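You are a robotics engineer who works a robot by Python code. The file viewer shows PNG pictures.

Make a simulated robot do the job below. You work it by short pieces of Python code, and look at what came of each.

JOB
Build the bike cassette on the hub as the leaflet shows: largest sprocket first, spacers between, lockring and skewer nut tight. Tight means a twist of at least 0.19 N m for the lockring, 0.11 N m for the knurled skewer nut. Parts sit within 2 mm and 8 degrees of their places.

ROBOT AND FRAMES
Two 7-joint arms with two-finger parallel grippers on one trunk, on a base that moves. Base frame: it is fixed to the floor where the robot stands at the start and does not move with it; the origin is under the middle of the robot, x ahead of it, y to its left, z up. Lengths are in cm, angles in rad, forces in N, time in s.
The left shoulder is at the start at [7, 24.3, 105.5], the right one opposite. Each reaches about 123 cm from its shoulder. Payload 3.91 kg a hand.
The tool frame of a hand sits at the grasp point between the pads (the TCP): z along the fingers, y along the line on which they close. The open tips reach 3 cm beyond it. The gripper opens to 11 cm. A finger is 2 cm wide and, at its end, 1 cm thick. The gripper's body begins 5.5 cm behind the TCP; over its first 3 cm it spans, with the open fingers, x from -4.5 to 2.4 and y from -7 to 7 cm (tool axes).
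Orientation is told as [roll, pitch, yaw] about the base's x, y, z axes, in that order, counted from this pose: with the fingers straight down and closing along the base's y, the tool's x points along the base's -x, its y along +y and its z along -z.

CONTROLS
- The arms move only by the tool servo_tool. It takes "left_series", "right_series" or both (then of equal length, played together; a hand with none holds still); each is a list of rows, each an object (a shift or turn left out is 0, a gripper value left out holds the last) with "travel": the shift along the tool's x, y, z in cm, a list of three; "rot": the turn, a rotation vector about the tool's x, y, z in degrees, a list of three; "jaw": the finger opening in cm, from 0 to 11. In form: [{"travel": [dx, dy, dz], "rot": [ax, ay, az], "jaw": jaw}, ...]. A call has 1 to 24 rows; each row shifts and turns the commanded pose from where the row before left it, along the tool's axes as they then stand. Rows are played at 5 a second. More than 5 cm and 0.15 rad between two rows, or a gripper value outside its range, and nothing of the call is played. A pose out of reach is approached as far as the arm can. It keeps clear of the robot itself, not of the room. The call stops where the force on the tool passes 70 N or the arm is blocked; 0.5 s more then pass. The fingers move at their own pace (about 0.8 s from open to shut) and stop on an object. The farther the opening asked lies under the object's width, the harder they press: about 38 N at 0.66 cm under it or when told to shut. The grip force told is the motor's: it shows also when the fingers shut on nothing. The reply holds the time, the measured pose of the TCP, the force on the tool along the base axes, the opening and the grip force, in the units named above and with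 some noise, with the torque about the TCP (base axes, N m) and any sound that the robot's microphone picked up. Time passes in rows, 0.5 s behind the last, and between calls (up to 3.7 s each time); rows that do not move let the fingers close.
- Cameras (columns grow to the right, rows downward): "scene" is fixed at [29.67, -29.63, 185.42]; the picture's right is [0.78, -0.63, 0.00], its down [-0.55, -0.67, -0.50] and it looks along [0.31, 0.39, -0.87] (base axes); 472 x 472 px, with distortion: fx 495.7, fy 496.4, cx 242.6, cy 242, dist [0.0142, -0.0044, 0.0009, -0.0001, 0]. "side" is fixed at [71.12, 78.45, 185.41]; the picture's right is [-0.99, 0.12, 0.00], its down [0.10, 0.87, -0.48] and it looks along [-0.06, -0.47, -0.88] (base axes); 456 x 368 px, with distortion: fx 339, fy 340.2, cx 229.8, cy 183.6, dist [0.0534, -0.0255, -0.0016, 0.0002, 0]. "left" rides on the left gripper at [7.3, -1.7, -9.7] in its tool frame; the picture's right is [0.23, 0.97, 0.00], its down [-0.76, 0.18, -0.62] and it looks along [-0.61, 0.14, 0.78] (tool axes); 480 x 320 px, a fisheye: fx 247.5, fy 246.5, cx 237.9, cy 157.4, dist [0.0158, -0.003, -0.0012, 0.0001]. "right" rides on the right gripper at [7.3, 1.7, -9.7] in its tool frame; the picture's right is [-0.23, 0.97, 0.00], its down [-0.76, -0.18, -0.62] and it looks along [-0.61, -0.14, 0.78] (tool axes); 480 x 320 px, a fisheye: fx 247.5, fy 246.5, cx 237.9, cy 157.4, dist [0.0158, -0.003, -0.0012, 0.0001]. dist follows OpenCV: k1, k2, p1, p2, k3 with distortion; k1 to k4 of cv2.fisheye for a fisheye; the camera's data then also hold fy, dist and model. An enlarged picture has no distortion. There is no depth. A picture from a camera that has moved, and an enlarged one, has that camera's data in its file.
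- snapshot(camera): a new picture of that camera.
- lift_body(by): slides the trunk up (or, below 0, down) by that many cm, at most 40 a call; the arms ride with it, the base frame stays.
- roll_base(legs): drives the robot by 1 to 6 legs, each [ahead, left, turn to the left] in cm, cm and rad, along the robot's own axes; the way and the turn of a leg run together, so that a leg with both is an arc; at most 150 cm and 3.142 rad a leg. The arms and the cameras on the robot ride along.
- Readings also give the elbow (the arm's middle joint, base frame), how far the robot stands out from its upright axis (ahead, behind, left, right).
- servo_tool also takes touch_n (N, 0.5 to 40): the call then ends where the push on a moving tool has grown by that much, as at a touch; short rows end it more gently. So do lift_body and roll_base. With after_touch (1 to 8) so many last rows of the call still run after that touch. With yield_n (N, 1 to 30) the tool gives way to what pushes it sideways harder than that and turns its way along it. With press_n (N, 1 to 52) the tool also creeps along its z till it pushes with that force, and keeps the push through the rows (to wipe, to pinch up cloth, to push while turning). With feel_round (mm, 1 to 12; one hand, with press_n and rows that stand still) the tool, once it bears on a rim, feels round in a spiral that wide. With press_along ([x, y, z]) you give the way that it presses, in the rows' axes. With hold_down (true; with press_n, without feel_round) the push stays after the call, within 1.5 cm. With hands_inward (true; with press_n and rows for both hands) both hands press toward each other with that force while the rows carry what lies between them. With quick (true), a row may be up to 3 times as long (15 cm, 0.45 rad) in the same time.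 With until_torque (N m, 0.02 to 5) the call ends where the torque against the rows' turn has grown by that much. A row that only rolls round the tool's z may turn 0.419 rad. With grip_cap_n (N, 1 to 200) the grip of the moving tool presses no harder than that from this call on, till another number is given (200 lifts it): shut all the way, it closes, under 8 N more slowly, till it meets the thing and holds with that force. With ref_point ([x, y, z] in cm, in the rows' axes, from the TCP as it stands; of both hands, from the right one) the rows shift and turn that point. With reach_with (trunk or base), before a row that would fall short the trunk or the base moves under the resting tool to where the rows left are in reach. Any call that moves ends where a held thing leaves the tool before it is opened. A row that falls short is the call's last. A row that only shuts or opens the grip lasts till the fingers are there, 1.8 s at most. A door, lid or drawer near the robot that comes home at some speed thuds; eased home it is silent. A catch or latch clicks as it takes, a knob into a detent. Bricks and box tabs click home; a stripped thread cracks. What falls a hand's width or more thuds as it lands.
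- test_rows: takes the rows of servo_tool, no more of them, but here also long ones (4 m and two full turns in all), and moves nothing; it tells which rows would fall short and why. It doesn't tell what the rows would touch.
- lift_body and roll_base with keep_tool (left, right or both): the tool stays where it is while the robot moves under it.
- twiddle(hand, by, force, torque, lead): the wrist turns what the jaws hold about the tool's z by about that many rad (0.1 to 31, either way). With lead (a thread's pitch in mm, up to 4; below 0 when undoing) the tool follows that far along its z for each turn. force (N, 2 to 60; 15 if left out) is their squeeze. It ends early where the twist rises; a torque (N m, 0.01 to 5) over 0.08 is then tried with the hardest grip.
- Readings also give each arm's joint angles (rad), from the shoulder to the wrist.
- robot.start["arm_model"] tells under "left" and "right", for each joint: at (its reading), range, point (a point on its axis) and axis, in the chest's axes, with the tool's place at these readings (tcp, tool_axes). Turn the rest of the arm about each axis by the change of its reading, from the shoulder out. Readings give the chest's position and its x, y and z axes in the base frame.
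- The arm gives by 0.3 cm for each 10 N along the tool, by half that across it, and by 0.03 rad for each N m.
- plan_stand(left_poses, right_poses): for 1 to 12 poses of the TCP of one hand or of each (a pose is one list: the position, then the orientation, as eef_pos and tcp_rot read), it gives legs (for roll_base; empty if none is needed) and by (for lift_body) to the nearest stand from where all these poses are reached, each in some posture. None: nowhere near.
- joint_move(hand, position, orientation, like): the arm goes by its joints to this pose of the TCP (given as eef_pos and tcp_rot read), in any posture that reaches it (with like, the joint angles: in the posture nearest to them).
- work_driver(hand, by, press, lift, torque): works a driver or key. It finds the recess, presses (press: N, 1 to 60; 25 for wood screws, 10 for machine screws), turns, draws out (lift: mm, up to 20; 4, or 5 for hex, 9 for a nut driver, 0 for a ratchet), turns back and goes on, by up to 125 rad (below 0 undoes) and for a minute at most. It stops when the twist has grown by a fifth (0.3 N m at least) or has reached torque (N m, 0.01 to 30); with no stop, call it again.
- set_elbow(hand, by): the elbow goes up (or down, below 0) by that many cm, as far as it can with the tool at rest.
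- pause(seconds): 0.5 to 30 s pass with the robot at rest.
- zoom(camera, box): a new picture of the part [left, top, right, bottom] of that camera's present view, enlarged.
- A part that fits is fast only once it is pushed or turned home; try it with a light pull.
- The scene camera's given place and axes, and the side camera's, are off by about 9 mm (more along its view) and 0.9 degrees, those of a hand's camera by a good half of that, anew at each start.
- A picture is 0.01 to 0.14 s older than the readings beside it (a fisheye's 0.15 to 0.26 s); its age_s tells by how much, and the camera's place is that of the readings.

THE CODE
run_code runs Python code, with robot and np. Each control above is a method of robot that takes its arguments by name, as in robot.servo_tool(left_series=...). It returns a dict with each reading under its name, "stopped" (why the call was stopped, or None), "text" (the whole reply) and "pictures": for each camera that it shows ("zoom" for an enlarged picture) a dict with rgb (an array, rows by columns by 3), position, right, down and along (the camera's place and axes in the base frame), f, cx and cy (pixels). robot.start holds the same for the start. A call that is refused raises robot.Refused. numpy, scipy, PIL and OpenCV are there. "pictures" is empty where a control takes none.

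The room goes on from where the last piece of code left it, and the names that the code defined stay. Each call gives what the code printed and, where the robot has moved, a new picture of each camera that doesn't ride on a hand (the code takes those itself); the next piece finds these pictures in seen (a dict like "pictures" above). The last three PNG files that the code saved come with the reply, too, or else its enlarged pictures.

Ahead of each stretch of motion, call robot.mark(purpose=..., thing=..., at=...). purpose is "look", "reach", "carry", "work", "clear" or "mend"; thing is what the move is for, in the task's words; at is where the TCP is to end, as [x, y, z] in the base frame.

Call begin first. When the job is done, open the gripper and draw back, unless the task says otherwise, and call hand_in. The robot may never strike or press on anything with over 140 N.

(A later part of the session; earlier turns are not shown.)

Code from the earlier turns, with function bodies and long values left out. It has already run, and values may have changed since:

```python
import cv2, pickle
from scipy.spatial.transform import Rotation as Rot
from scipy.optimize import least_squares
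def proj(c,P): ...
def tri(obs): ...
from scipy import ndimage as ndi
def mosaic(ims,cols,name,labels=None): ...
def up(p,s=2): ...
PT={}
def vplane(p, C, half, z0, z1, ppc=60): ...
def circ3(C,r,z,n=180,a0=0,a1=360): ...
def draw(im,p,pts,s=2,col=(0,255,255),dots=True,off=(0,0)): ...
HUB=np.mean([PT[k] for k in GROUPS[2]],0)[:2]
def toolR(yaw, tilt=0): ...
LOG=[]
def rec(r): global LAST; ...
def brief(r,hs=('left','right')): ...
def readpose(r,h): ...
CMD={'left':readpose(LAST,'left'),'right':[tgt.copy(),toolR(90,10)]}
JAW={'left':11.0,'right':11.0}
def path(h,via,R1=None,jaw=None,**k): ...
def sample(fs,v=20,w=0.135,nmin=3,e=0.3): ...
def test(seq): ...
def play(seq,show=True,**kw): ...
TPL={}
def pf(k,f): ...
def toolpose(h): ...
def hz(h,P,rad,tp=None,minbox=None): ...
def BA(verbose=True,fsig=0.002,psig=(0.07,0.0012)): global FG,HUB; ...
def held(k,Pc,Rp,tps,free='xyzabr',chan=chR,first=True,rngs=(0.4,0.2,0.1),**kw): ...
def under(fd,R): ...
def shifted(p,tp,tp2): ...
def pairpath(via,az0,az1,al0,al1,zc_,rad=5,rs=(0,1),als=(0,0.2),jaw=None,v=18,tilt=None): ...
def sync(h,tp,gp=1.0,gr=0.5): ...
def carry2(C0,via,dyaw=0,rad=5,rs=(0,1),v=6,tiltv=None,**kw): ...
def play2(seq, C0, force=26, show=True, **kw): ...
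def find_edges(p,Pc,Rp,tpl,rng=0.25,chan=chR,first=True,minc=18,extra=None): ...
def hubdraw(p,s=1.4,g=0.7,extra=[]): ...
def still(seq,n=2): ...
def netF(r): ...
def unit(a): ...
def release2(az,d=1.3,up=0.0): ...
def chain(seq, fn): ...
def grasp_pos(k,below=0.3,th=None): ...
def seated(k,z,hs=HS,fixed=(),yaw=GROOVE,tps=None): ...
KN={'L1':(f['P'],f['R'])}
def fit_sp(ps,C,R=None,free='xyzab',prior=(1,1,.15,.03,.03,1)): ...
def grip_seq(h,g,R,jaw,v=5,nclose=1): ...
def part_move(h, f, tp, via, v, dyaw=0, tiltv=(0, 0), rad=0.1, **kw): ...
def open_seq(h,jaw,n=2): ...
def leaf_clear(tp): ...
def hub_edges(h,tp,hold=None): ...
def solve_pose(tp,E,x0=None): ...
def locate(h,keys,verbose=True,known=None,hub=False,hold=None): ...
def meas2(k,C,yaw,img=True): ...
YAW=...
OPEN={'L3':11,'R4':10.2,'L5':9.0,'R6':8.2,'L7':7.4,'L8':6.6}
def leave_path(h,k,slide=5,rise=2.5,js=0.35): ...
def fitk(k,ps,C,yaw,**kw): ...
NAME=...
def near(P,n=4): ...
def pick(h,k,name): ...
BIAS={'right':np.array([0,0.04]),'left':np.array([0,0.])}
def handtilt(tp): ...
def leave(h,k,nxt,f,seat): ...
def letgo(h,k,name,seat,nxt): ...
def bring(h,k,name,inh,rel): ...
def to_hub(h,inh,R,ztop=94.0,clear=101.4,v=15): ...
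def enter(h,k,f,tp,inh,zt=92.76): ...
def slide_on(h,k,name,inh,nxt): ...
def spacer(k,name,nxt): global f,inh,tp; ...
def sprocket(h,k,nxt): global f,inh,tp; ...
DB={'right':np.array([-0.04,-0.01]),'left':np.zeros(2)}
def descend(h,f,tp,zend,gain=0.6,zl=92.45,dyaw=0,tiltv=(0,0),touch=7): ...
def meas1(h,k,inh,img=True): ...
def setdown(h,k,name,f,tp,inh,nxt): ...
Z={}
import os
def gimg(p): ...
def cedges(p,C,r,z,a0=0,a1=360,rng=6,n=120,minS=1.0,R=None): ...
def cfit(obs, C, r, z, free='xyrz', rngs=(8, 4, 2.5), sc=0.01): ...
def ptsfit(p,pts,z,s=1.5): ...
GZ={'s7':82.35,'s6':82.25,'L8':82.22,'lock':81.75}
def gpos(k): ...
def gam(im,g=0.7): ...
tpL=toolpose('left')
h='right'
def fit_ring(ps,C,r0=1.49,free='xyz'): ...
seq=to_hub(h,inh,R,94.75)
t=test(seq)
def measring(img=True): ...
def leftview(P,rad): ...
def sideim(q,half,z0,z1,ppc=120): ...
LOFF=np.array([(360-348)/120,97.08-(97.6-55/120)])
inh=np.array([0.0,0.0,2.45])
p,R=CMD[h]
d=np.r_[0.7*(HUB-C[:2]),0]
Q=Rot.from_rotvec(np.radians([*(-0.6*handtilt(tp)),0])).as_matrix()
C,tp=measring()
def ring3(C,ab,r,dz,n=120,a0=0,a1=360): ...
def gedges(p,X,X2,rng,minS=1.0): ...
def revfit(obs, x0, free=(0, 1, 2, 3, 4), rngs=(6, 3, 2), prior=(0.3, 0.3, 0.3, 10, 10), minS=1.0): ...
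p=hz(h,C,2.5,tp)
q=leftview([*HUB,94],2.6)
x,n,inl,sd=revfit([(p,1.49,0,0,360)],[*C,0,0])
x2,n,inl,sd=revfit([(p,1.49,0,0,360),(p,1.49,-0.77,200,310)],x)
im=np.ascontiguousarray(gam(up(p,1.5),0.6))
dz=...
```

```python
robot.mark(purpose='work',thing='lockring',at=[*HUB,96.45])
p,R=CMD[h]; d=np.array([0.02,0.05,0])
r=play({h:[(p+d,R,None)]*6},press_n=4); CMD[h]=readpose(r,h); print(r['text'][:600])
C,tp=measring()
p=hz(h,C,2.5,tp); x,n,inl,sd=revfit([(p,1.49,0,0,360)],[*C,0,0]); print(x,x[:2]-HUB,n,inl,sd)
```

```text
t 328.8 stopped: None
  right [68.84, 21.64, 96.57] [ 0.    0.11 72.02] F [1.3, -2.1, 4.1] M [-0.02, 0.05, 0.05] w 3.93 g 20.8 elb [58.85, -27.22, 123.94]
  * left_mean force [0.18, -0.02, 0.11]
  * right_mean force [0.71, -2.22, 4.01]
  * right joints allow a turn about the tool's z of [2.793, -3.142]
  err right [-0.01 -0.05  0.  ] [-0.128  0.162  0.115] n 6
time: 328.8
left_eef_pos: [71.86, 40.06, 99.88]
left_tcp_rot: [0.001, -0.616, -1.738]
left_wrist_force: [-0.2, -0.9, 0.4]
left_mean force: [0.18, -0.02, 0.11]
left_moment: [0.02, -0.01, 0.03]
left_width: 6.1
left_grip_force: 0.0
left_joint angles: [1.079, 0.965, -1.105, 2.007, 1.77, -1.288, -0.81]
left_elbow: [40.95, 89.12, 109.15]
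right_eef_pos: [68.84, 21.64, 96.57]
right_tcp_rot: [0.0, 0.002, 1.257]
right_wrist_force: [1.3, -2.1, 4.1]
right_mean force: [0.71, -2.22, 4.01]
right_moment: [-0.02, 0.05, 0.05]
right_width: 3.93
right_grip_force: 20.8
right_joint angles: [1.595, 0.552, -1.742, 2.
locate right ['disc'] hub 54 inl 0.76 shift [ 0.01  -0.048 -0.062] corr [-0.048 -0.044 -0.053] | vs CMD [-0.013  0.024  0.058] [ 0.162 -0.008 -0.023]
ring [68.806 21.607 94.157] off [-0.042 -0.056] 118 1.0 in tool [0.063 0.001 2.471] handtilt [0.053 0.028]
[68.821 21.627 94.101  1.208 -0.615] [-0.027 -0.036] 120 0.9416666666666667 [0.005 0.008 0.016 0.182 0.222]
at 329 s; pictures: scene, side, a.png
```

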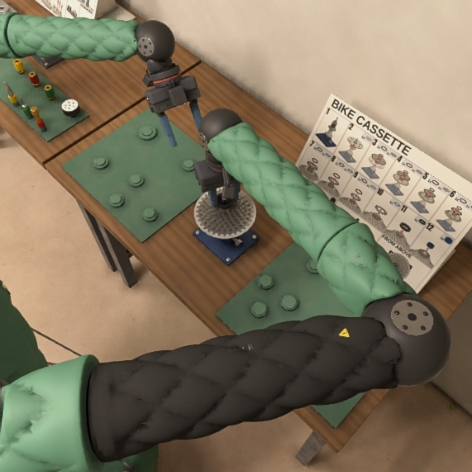

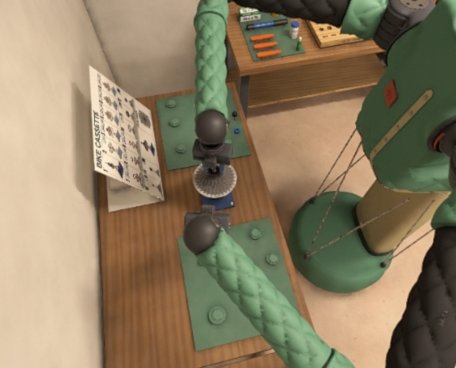

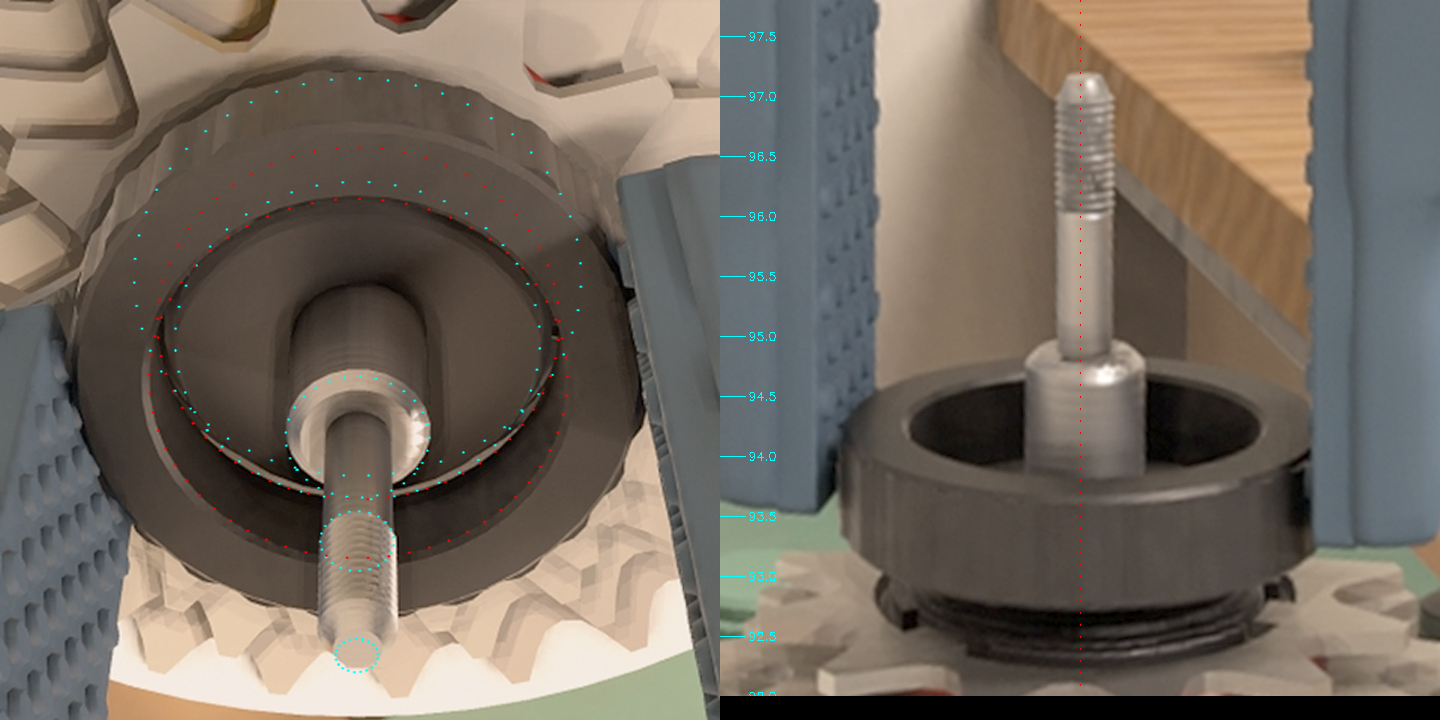

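```python
robot.mark(purpose='work',thing='lockring',at=[*HUB,96.45])
r=rec(robot.twiddle(hand='right',by=6.3,force=15,lead=1.0)); brief(r,('right',)); CMD[h]=readpose(r,h); JAW[h]=r['right_width']
def measfix():
    tp=toolpose(h); tp=locate(h,['disc','L8'],hub=True,hold=(np.array([*HUB,ZR]),2.15))
    p=hz(h,[*HUB,ZR],2.5,tp); C2,n,inl=fit_ring([p],np.array([*HUB,ZR])); x,n,inl,sd=revfit([(p,1.49,0,0,360)],[*C2,0,0])
    print('ring',C2,'| with tilt',x,'off',x[:2]-HUB,n,inl,'in tool',tp[1].T@(x[:3]-tp[0]),'handtilt',handtilt(tp),'tcp off',tp[0][:2]-HUB,tp[0][2])
    q=leftview([*HUB,95],3); mosaic([hubdraw(p,1.5,extra=[ring3(x[:3],x[3:],1.49,0,60)]),sideim(q,3,92,97.8)],2,'a.png'); return x,tp
ZR=94.03; x,tp=measfix()
```

```text
t 356.7 stopped: None
  right [68.73, 21.6, 96.6] [ 0.17  0.34 71.33] F [0.0, 0.7, -0.1] M [-0.04, -0.02, -0.01] w 6.04 g 0.1 elb [57.64, -27.34, 113.06]
  * left_mean force [-0.11, 0.01, -0.11]
  * right_mean force [0.79, -0.14, -0.22]
  * fingers rolled 6.301
  * strokes 4
locate right ['disc'] hub 58 inl 0.83 shift [ 0.022 -0.024 -0.012] corr [-0.005  0.086  0.026] | vs CMD [0.08  0.083 0.015] [0.083 0.03  0.063]
ring [68.834 21.638 94.071] | with tilt [68.848 21.659 94.025  0.8   -0.489] off [ 0.    -0.005] 120 0.8166666666666667 in tool [-0.002 -0.054  2.59 ] handtilt [-0.188  0.303] tcp off [-0.038  0.019] 96.61535152304117
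at 357 s; pictures: scene, side, a.png
```

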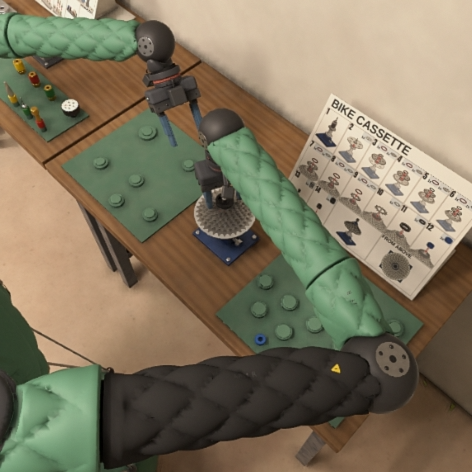

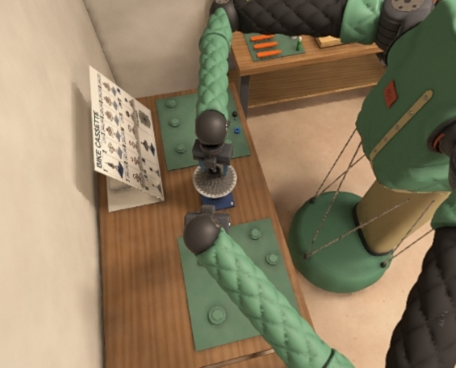

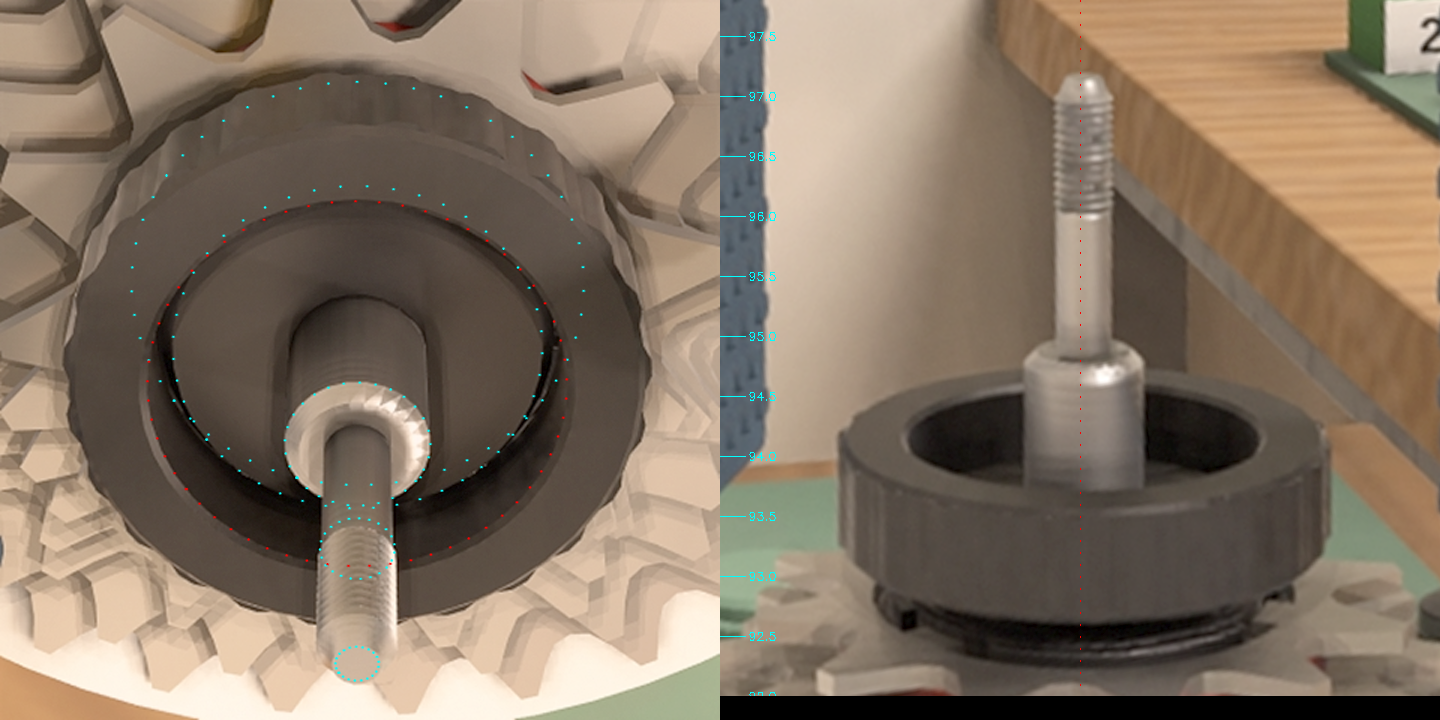

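```python
robot.mark(purpose='work',thing='lockring',at=[*HUB,96.35])
r=rec(robot.twiddle(hand='right',by=14.1,force=15,lead=1.0,torque=0.3)); brief(r,('right',)); CMD[h]=readpose(r,h); JAW[h]=r['right_width']; print(r['text'][-500:])
ZR=93.82; x,tp=measfix()
```

```text
t 408.6 stopped: None
  right [68.89, 21.55, 96.28] [ -0.06   0.   -17.48] F [-0.2, -0.8, -0.8] M [0.02, 0.0, 0.0] w 6.04 g 0.0 elb [53.16, -22.42, 96.56]
  * left_mean force [-0.08, 0.0, 0.03]
  * right_mean force [0.06, 0.46, 0.16]
  * fingers rolled 14.102
  * strokes 6
8, -0.8]
right_mean force: [0.06, 0.46, 0.16]
right_moment: [0.02, 0.0, 0.0]
right_width: 6.04
right_grip_force: 0.0
right_joint angles: [0.962, 0.445, -1.021, 2.018, 1.141, -2.002, 1.628]
right_elbow: [53.16, -22.42, 96.56]
trunk travel left (down, up): [-68.0, 26.0]
robot x, y, heading: [3.94, 22.08, 0.0]
stands out: [76.3, 27.0, 76.4, 53.6]
chest position: [5.12, 22.33, 123.45]
chest axes: [[1.0, 0.0021, -0.0092], [-0.0022, 1.0, -0.002], [0.0092, 0.002, 1.0]]
fingers rolled: 14.102
strokes: 6
locate right ['disc'] hub 71 inl 0.82 shift [ 0.004  0.01  -0.003] corr [-0.063  0.101  0.075] | vs CMD [-0.087  0.024  0.11 ] [-0.082  0.03  -0.024]
ring [68.81  21.689 93.883] | with tilt [68.848 21.666 93.801 -0.661 -1.184] off [-0.     0.002] 117 0.9572649572649573 in tool [-0.015  0.107  2.588] handtilt [-0.137  0.048] tcp off [-0.045 -0.089] 96.38954877355212
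at 409 s; pictures: scene, side, a.png
```

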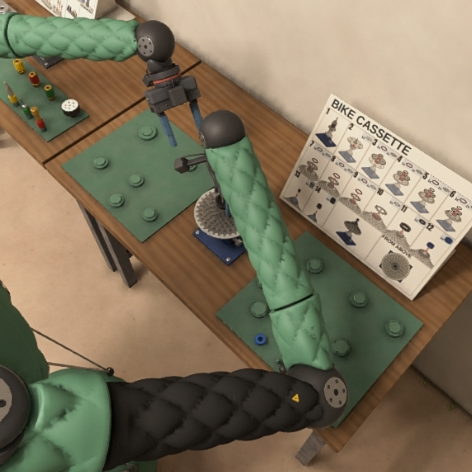

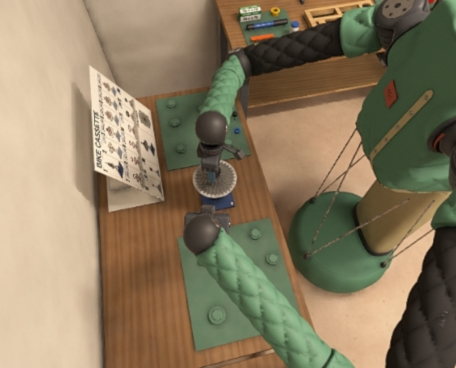

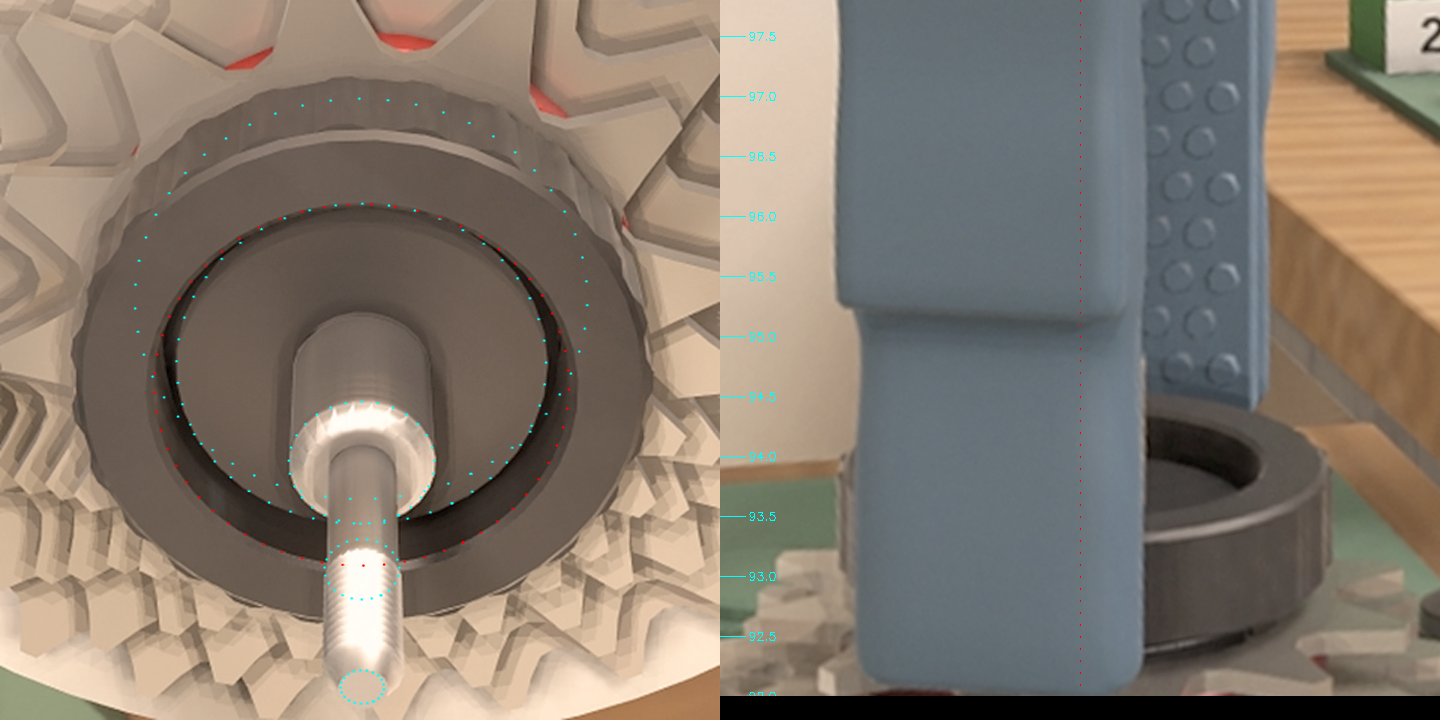

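```python
am=robot.start['arm_model']['right']; print(am.keys() if hasattr(am,'keys') else type(am))
js=am['joints'] if 'joints' in am else am
try:
    for j in js: print(j['range'])
except Exception as e: print(am)
for L in LOG[-6:]: print(L['time'],L['right_joint angles'],L['right_elbow'],L['chest position'])
```

```text
dict_keys(['at', 'range', 'point', 'axis', 'slides', 'tcp', 'tool_axes'])
{'at': [-0.33737, 2.37627, 0.75102, 1.89298, -0.78592, 1.54392, -2.38412], 'range': [[-1.15192, 2.96706], [-0.40143, 2.56563], [-2.56563, 2.56563], [0.03491, 2.51327], [-2.86234, 2.86234], [-2.00713, 2.00713], [-3.00197, 3.00197]], 'point': [[6.22, -15.63, 0.11], [6.22, -24.29, 0.11], [10.01, -35.53, 11.17], [21.99, -59.94, 37.77], [35.42, -50.84, 40.17], [60.11, -27.55, 39.62], [60.19, -27.55, 34.12]], 'axis': [[0.0, -1.0, -0.0004], [-0.9461, -0.0001, 0.324], [0.2336, -0.693, 0.682], [-0.4815, 0.5269, 0.7004], [0.7273, 0.6861, -0.0161], [-0.6863, 0.7273, -0.0098], [0.0146, 0.0002, -0.9999]], 'slides': [False, False, False, False, False, False, False], 'tcp': [60.39, -27.55, 20.62], 'tool_axes': [[-0.9999, 0.0011, -0.0146], [0.0011, 1.0, 0.0003], [0.0146, 0.0002, -0.9999]]}
322.8 [1.635, 0.946, -1.77, 2.135, 1.518, -1.424, -0.068] [45.91, -43.64, 124.23] [5.11, 22.16, 122.69]
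326.0 [1.604, 0.553, -1.74, 2.023, 1.515, -1.421, 0.218] [58.9, -27.28, 124.36] [5.25, 22.26, 123.39]
327.5 [1.595, 0.553, -1.744, 2.019, 1.51, -1.415, 0.216] [59.34, -27.16, 124.29] [5.26, 22.29, 123.39]
328.8 [1.595, 0.552, -1.742, 2.016, 1.511, -1.417, 0.213] [58.85, -27.22, 123.94] [5.23, 22.24, 123.39]
356.7 [1.344, 0.557, -1.456, 2.014, 1.388, -1.648, 0.195] [57.64, -27.34, 113.06] [5.14, 22.3, 123.4]
408.6 [0.962, 0.445, -1.021, 2.018, 1.141, -2.002, 1.628] [53.16, -22.42, 96.56] [5.12, 22.33, 123.45]
at 409 s; pictures: none, as the robot has not moved
```

```python
robot.mark(purpose='work',thing='lockring',at=list(CMD[h][0]))
r=rec(robot.set_elbow(hand='right',by=27)); brief(r,('right',)); CMD[h]=readpose(r,h); print(r['right_joint angles'])
x,tp=measfix()
```

```text
t 411.1 stopped: None
  right [68.9, 21.58, 96.29] [ -0.06   0.   -17.48] F [0.6, 0.3, 0.9] M [0.02, 0.02, 0.02] w 6.04 g 0.0 elb [59.05, -27.2, 123.14]
[1.576, 0.557, -1.724, 2.018, 1.501, -1.431, 1.775]
locate right ['disc'] hub 69 inl 0.83 shift [-0.002  0.012 -0.012] corr [-0.118  0.152  0.061] | vs CMD [-0.141  0.072  0.095] [-0.066  0.002 -0.024]
ring [68.822 21.681 93.857] | with tilt [68.847 21.666 93.805 -0.463 -0.705] off [-0.001  0.002] 117 0.8888888888888888 in tool [-0.079  0.045  2.581] handtilt [-0.121  0.019] tcp off [-0.089 -0.011] 96.38534204519516
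at 411 s; pictures: scene, side, a.png
```

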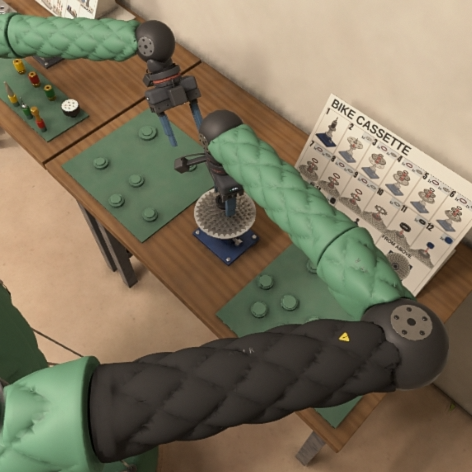

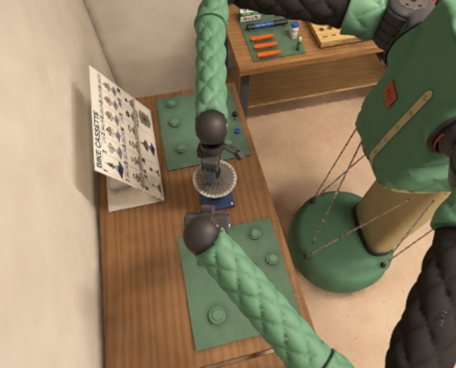

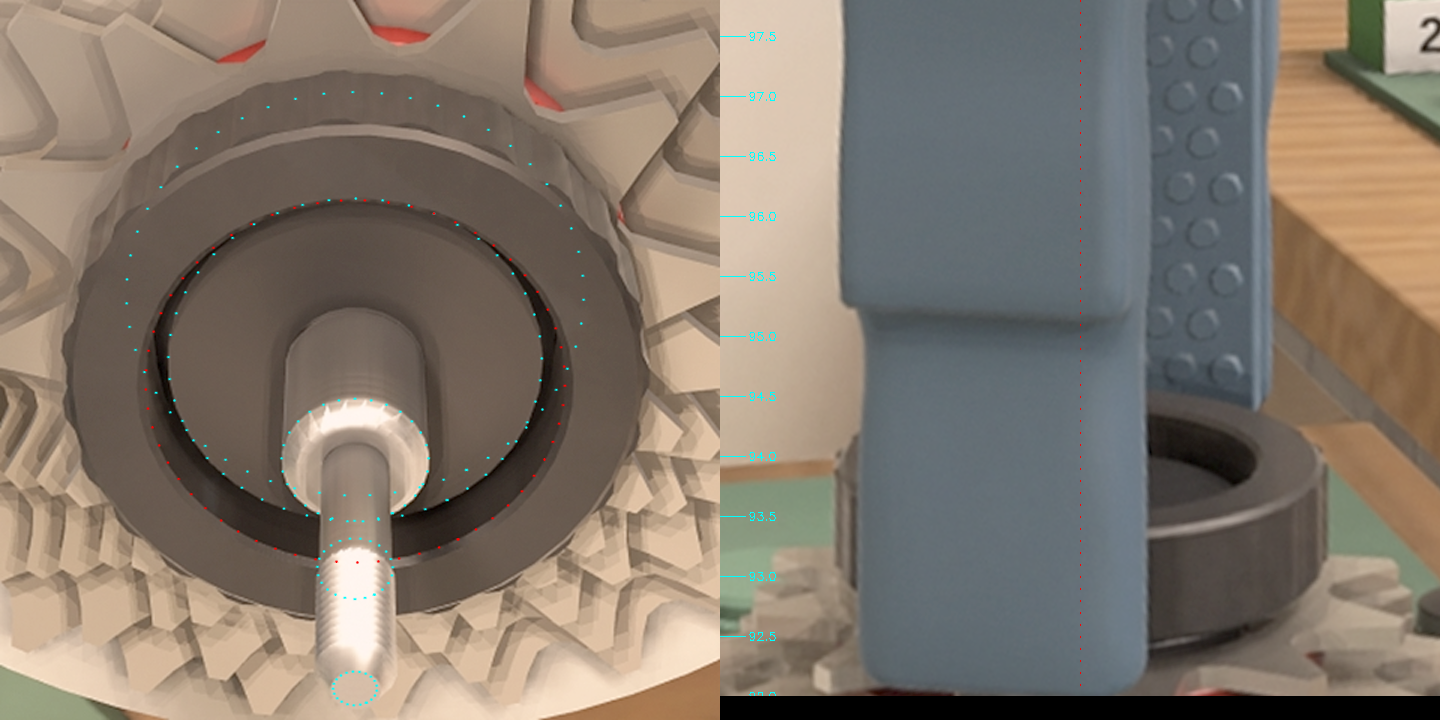

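```python
sync(h,tp,1,0); end=np.array([*(tp[0][:2]+0.7*(HUB-tp[0][:2])),96.30])
robot.mark(purpose='work',thing='lockring',at=[*HUB,96.05])
r=play(still(sample({h:path(h,[end],toolR(72),5.0)},v=5,w=0.14),1))
x,tp=measfix()
if np.linalg.norm(tp[0][:2]-HUB)<0.16 and 96.15<tp[0][2]<96.42:
    r=rec(robot.twiddle(hand='right',by=19,force=15,lead=1.0,torque=0.3)); brief(r,('right',)); CMD[h]=readpose(r,h); JAW[h]=r['right_width']; print(r['text'][-700:])
    ZR=93.6; x,tp=measfix()
```

```text
t 415.2 stopped: None
  right [68.83, 21.49, 96.08] [ 0.17  0.46 71.79] F [-0.1, -0.5, 1.0] M [0.0, 0.01, -0.02] w 5.03 g 0.1 elb [59.13, -27.24, 124.07]
  * right joints allow a turn about the tool's z of [2.793, -3.142]
  err right [ 0.009 -0.17  -0.22 ] [-0.382  0.306 -0.209] n 20
locate right ['disc'] hub 63 inl 0.84 shift [ 0.019 -0.023 -0.014] corr [-0.029  0.078  0.074] | vs CMD [ 0.007 -0.112 -0.066] [-0.262  0.263 -0.142]
ring [68.824 21.627 93.872] | with tilt [68.839 21.648 93.819  1.014 -0.454] off [-0.009 -0.015] 120 0.9666666666666667 in tool [-0.113  0.014  2.415] handtilt [-0.262  0.264] tcp off [-0.019 -0.115] 96.23434655184636
t 441.2 stopped: the twist at the wrist rose to the torque asked for
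  right [68.86, 21.54, 96.05] [ 0.    0.46 34.84] F [0.5, -0.8, -0.3] M [0.0, 0.0, 0.0] w 6.07 g 0.0 elb [58.1, -27.52, 114.89]
  * left_mean force [-0.24, 0.07, 0.19]
  * right_mean force [0.12, 0.44, 0.02]
  * fingers rolled 4.381
  * strokes 4
.812]
left_elbow: [41.12, 89.01, 109.15]
right_eef_pos: [68.86, 21.54, 96.05]
right_tcp_rot: [0.0, 0.008, 0.608]
right_wrist_force: [0.5, -0.8, -0.3]
right_mean force: [0.12, 0.44, 0.02]
right_moment: [0.0, 0.0, 0.0]
right_width: 6.07
right_grip_force: 0.0
right_joint angles: [1.384, 0.562, -1.515, 2.012, 1.407, -1.6, 0.836]
right_elbow: [58.1, -27.52, 114.89]
trunk travel left (down, up): [-68.2, 25.8]
robot x, y, heading: [3.94, 22.08, 0.0]
stands out: [76.4, 27.0, 76.4, 57.5]
chest position: [5.18, 22.31, 123.79]
chest axes: [[1.0, 0.0021, -0.0095], [-0.0021, 1.0, -0.0017], [0.0095, 0.0017, 1.0]]
fingers rolled: 4.381
strokes: 4
stopped: the twist at the wrist rose to the torque asked for
locate right ['disc'] hub 64 inl 0.83 shift [ 0.004 -0.012 -0.001] corr [-0.051  0.057  0.134] | vs CMD [-0.067  0.029  0.147] [0.099 0.075 0.098]
ring [68.817 21.65  93.781] | with tilt [68.834 21.656 93.749  0.262 -0.468] off [-0.014 -0.007] 120 0.9 in tool [-0.103  0.043  2.447] handtilt [-0.163  0.451] tcp off [-0.055 -0.095] 96.19667156743286
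at 441 s; pictures: scene, side, a.png
```

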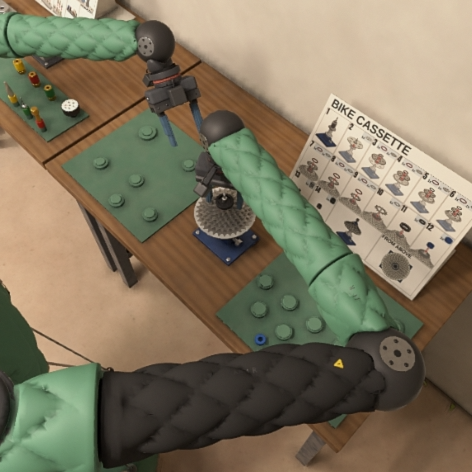

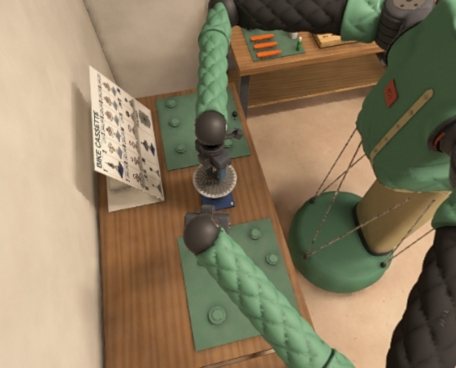

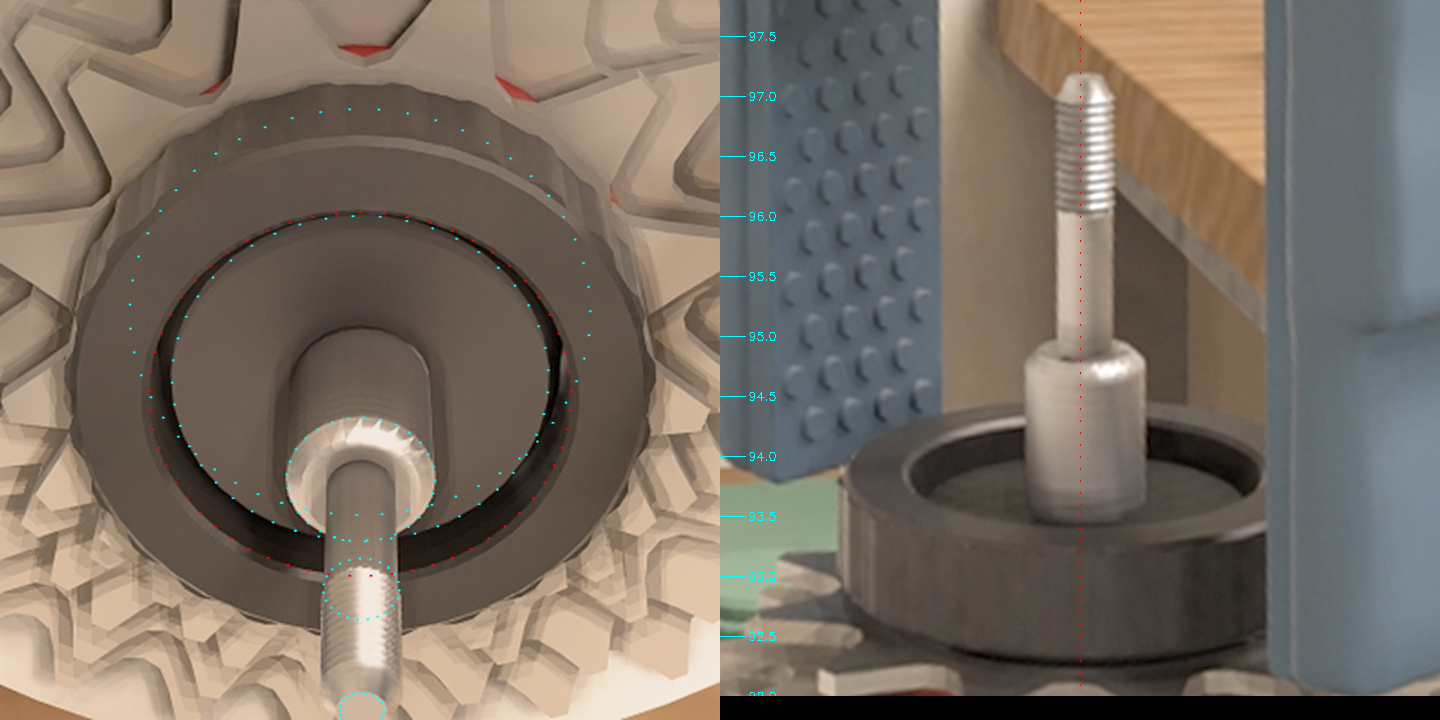

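```python
tpL=toolpose('left'); LOFF=np.zeros(2); q=leftview([*HUB,94.3],3.2); print(q['position'])
im0=gam(vplane(q,HUB,0.6,96.4,97.6,300)); 
# reference: the smallest sprocket's outline, the axle and the tip
q2=leftview([*HUB,93.0],2.6)
def ov(q,s=2.0):
    im=np.ascontiguousarray(gam(up(q,s),0.6))
    Pk,Rk=KN['L8']; draw(im,q,Pk+TPL['L8'][0]@Rk.T,s,(255,0,0))
    draw(im,q,circ3(HUB,1.49,93.75,60),s); draw(im,q,circ3(HUB,2.05,92.78,90),s,(255,255,0)); draw(im,q,circ3(HUB,0.5,93.48,30),s); draw(im,q,circ3(HUB,0.13,97.08,10),s)
    return im[::-1,::-1]
mosaic([ov(q2,2.2),im0],2,'a.png')
```

```text
[ 72.585  50.876 102.96 ]
Traceback (most recent call last):
  File "code111", line 10, in <module>
    mosaic([ov(q2,2.2),im0],2,'a.png')
            ~~^^^^^^^^
  File "code111", line 7, in ov
    Pk,Rk=KN['L8']; draw(im,q,Pk+TPL['L8'][0]@Rk.T,s,(255,0,0))
                                 ~~~~~~~~~~~~^~~~~
ValueError: matmul: Input operand 1 has a mismatch in its core dimension 0, with gufunc signature (n?,k),(k,m?)->(n?,m?) (size 3 is different from 2)
at 441 s; pictures: 2562_zoom.png, 2564_zoom.png
```

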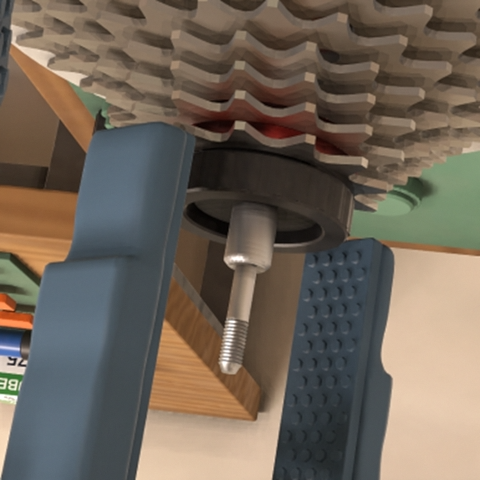

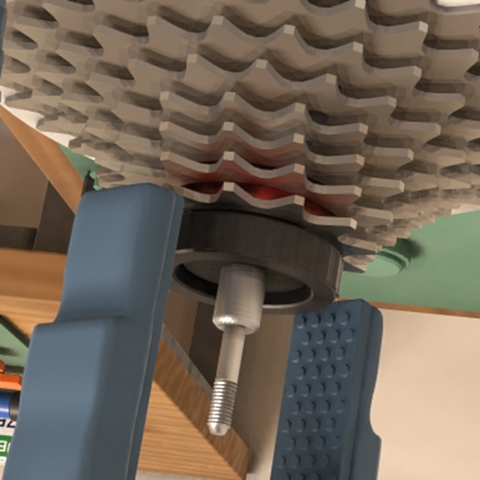

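```python
q0=leftview([*HUB,95.5],2.6)
# find the camera's offset from the skewer tip and axle
im0=gam(vplane(q0,HUB,0.8,94.4,97.6,200))
q2=leftview([*HUB,93.0],2.6)
def ov(q,s=2.0):
    im=np.ascontiguousarray(gam(up(q,s),0.6))
    Pk,Rk=KN['L8']; T=TPL['L8'][0]; draw(im,q,Pk+np.c_[T,np.zeros(len(T))]@Rk.T,s,(255,0,0))
    draw(im,q,circ3(HUB,1.49,93.75,60),s); draw(im,q,circ3(HUB,2.05,92.78,90),s,(255,255,0)); draw(im,q,circ3(HUB,0.5,93.48,30),s); draw(im,q,circ3(HUB,0.13,97.08,10),s)
    return im[::-1,::-1]
mosaic([ov(q2,2.4),im0],2,'a.png')
```

```text
at 441 s; pictures: none, as the robot has not moved
```

```python
print(os.getcwd(), os.path.getsize('a.png'))
mosaic([ov(q2,2.4),im0],2,'b.png')
```

```text
/workdir/runs/start0 1267928
at 441 s; pictures: none, as the robot has not moved
```

View /workdir/runs/start0/b.png

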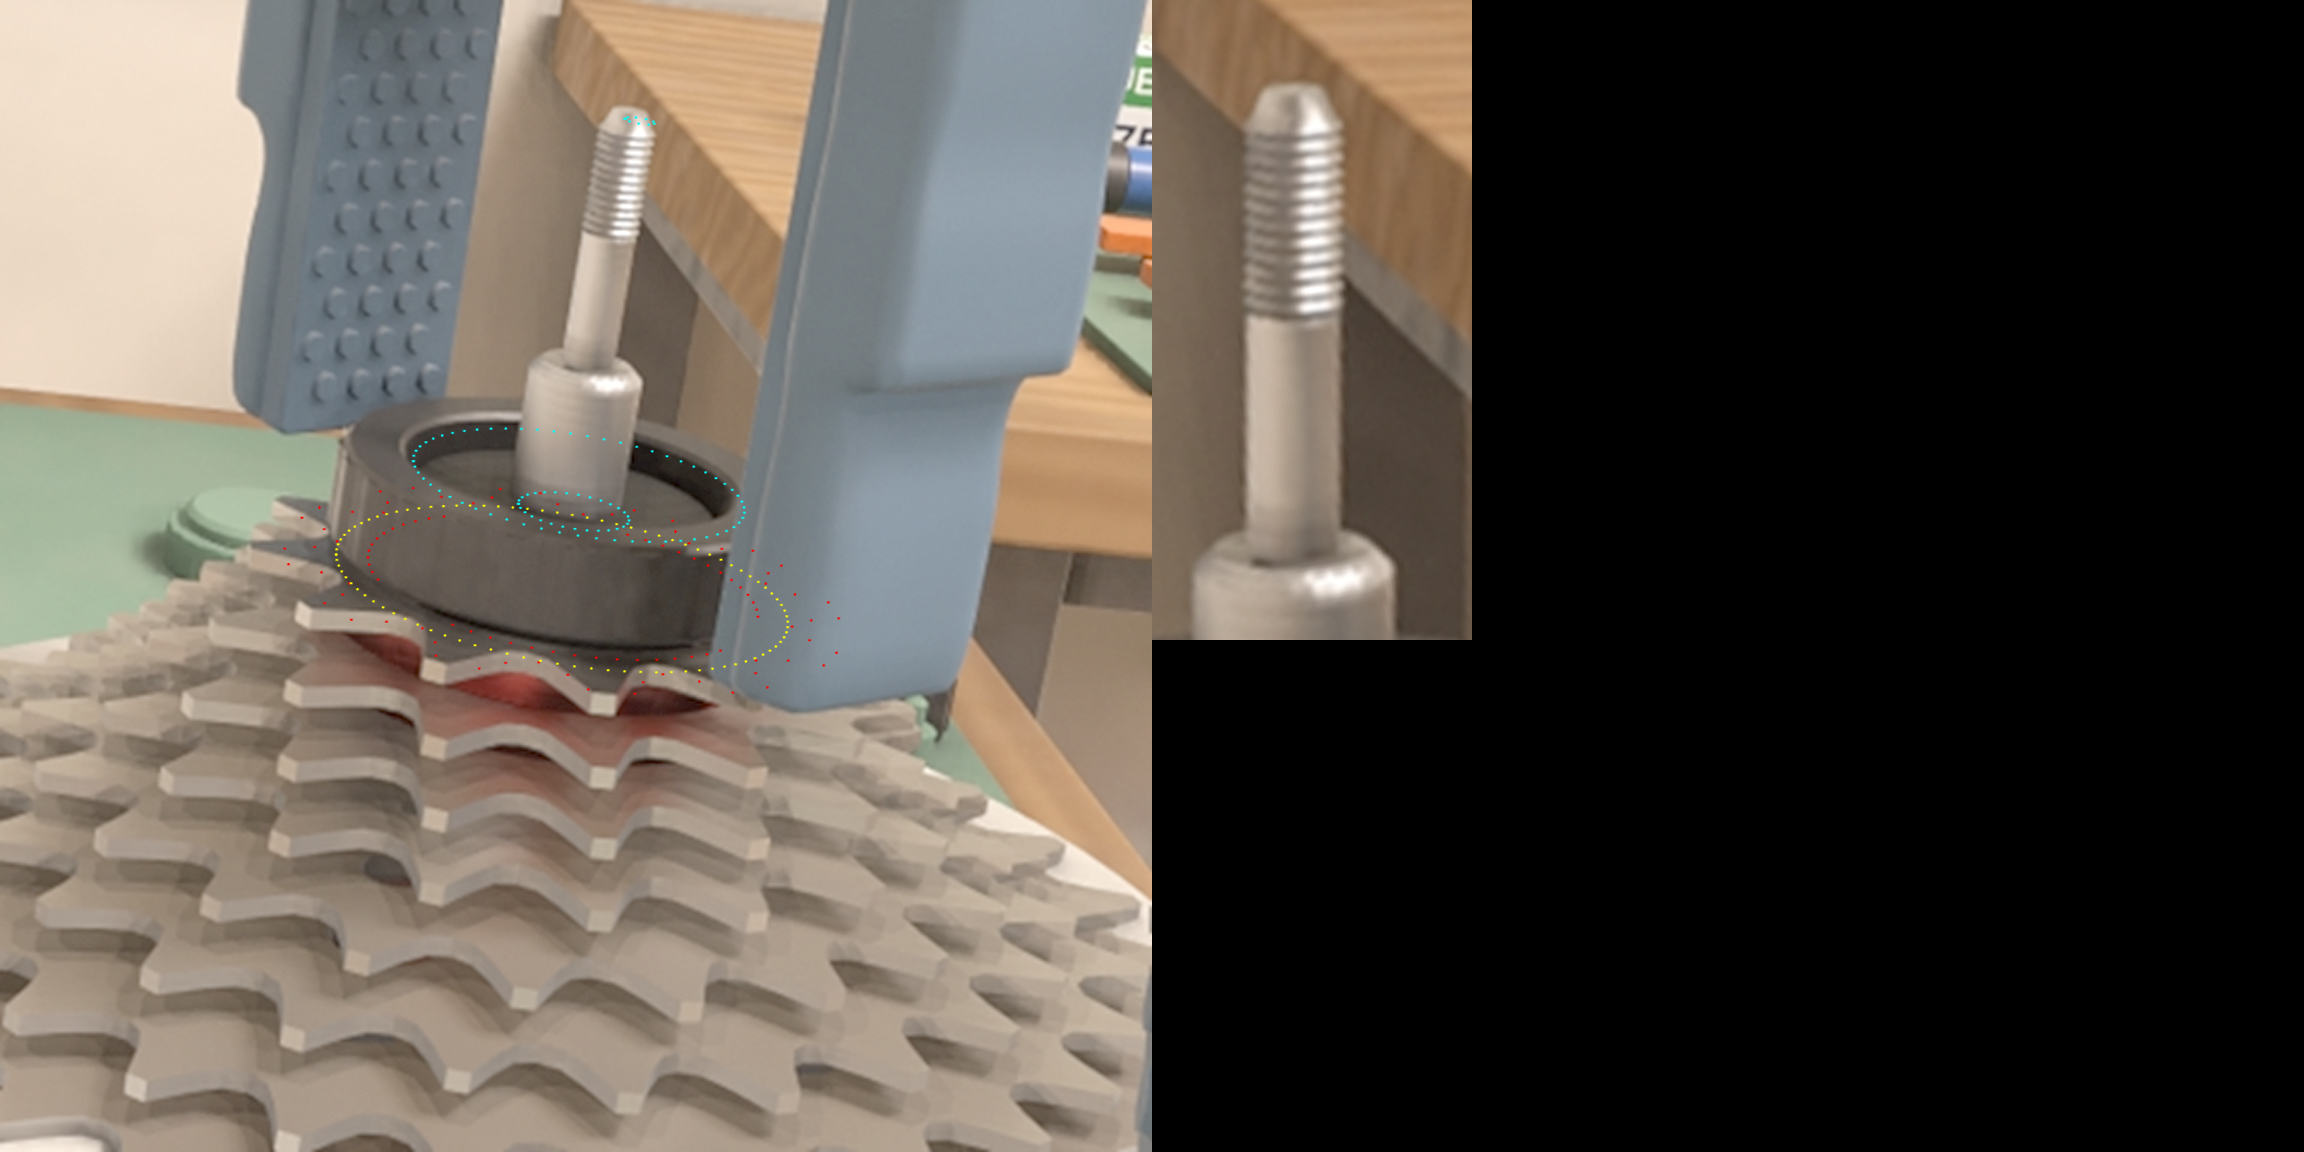

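```python
KN['lock']=(x[:3].copy(),np.eye(3))
p1=Z['cap','r1']; ps=Z['cap','scene']
W=(np.array([(1047,356)])-[720,0]+.5)/1.5-.5
P,e=tri([(p1,W),(ps,(np.array([(365.5,363)])+.5)/1.5-.5)]); print(P,e)
P2,e=tri([(p1,W),(ps,(np.array([(365.5,363)])+.5)/1.5-.5),(Z['cap','side'],(np.array([(1049-708,269)])+.5)/1.5-.5)]); print(P2,e)
ims=[]
for p,s in((p1,1.5),(ps,4)):
    im=np.ascontiguousarray(gam(up(p,s)))
    for r_,z_,c in[(1.1,P[2],(0,255,255)),(0.62,P[2],(0,255,255)),(1.2,78.6,(255,255,0))]: draw(im,p,circ3(P,r_,z_,40),s,c)
    u,v=(proj(p,[P])[0]*s).astype(int); ims.append(im[max(0,v-250):v+250,max(0,u-250):u+250])
p1=Z['nut','r1']; ps=Z['nut','scene']
N,e=tri([(p1,(np.array([(1047-720,1134-720)])+.5)/1.5-.5),(ps,(np.array([(376,1068-708)])+.5)/1.5-.5)]); print('nut',N,e)
for p,s in((p1,1.5),(ps,4)):
    im=np.ascontiguousarray(gam(up(p,s)))
    for r_,z_,c in[(0.6,N[2],(0,255,255)),(0.95,N[2]-0.25,(0,255,255)),(1.05,78.6,(255,255,0))]: draw(im,p,circ3(N,r_,z_,40),s,c)
    u,v=(proj(p,[N])[0]*s).astype(int); ims.append(im[max(0,v-250):v+250,max(0,u-250):u+250])
mosaic(ims,2,'a.png')
```

```text
[57.628 -4.576 79.669] [0.010624251221490069, 0.010624251221487843]
[57.628 -4.58  79.674] [0.011235177936509109, 0.010564806421057844, 0.00238359164566957]
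nut [ 57.344 -12.766  80.489] [0.008928464604768004, 0.008928464604763214]
at 441 s; pictures: a.png
```

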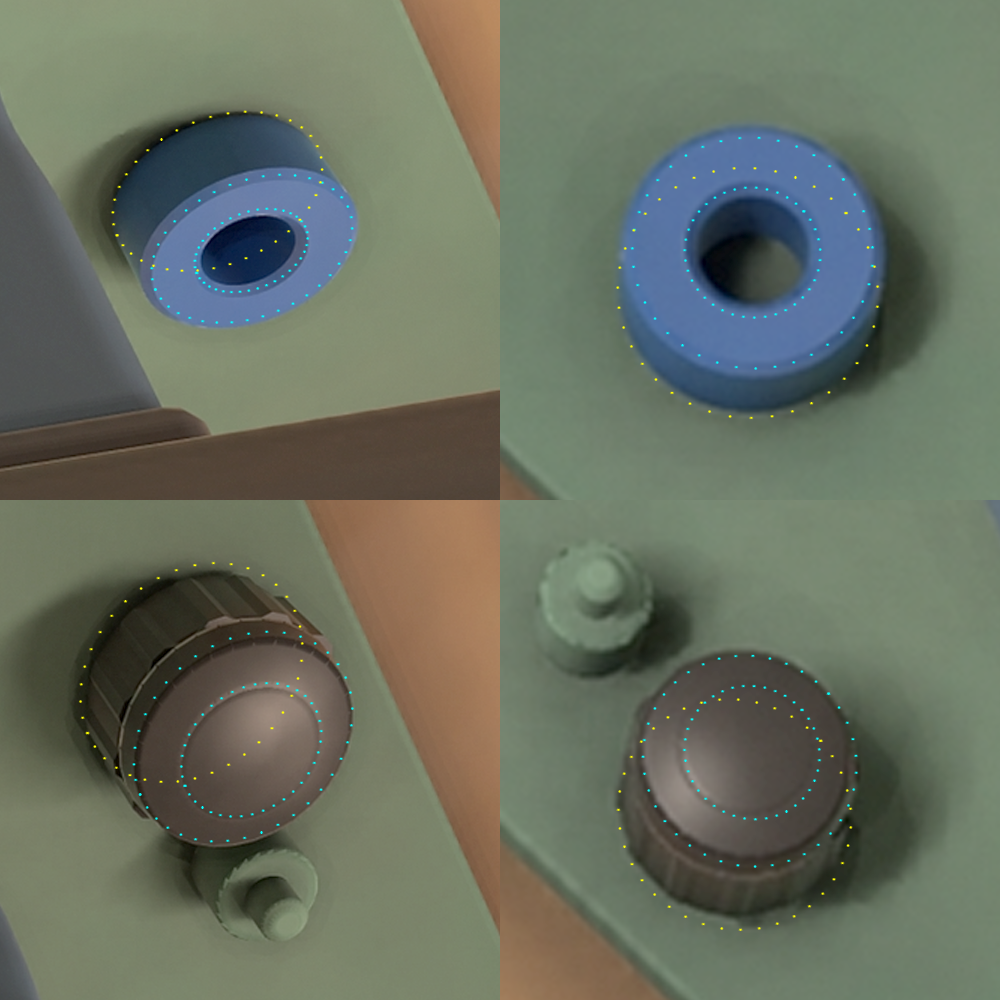

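```python
PT['cap']=np.array([57.63,-4.58,79.67]); YAW['cap']=72; OPEN['cap']=3.7; GZ['cap']=82.12; NAME['cap']='blue axle spacer'
PT['nut']=np.array([57.34,-12.77,80.49])
sync(h,tp,0.8,0.6)
seq=still(sample({h:leave_path(h,'cap',4.5)},v=18),2); t=test(seq); assert t.startswith('every'),t
robot.mark(purpose='reach',thing=NAME['cap'],at=list(gpos('cap')))
r=play(seq)
tp=toolpose(h); p=hz(h,PT['cap'],1.8,tp); Z['cap','r2']=p
x,n,inl=cfit([(p,0,360)],PT['cap'][:2],1.1,79.67,'xy',rngs=(14,8),sc=0.03); print(x,n,inl)
im=np.ascontiguousarray(gam(up(p,1.5)))
for r_,z_,c in[(1.1,79.67,(0,255,255)),(0.62,79.67,(0,255,255)),(1.2,78.65,(255,255,0))]: draw(im,p,circ3(PT['cap'],r_,z_,40),1.5,c)
tpL=toolpose('left'); q=leftview([*HUB,94.5],3)
mosaic([im,sideim(q,3,92,97.8)],2,'a.png')
```

```text
t 445.5 stopped: None
  right [57.68, -4.53, 84.59] [ 0.   -0.11 72.25] F [-0.7, 0.0, 0.6] M [0.0, -0.01, 0.0] w 3.69 g 0.0 elb [36.42, -49.08, 114.43]
  * left_mean force [0.07, -0.14, -0.19]
  * right_mean force [0.01, 0.23, -0.3]
  * right joints allow a turn about the tool's z of [3.142, -2.967]
  err right [ 0.05  0.05 -0.03] [ 0.109 -0.035  0.25 ] n 17
[57.651 -4.515  1.1   79.67 ] 107 0.40186915887850466
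at 446 s; pictures: scene, side, a.png
```

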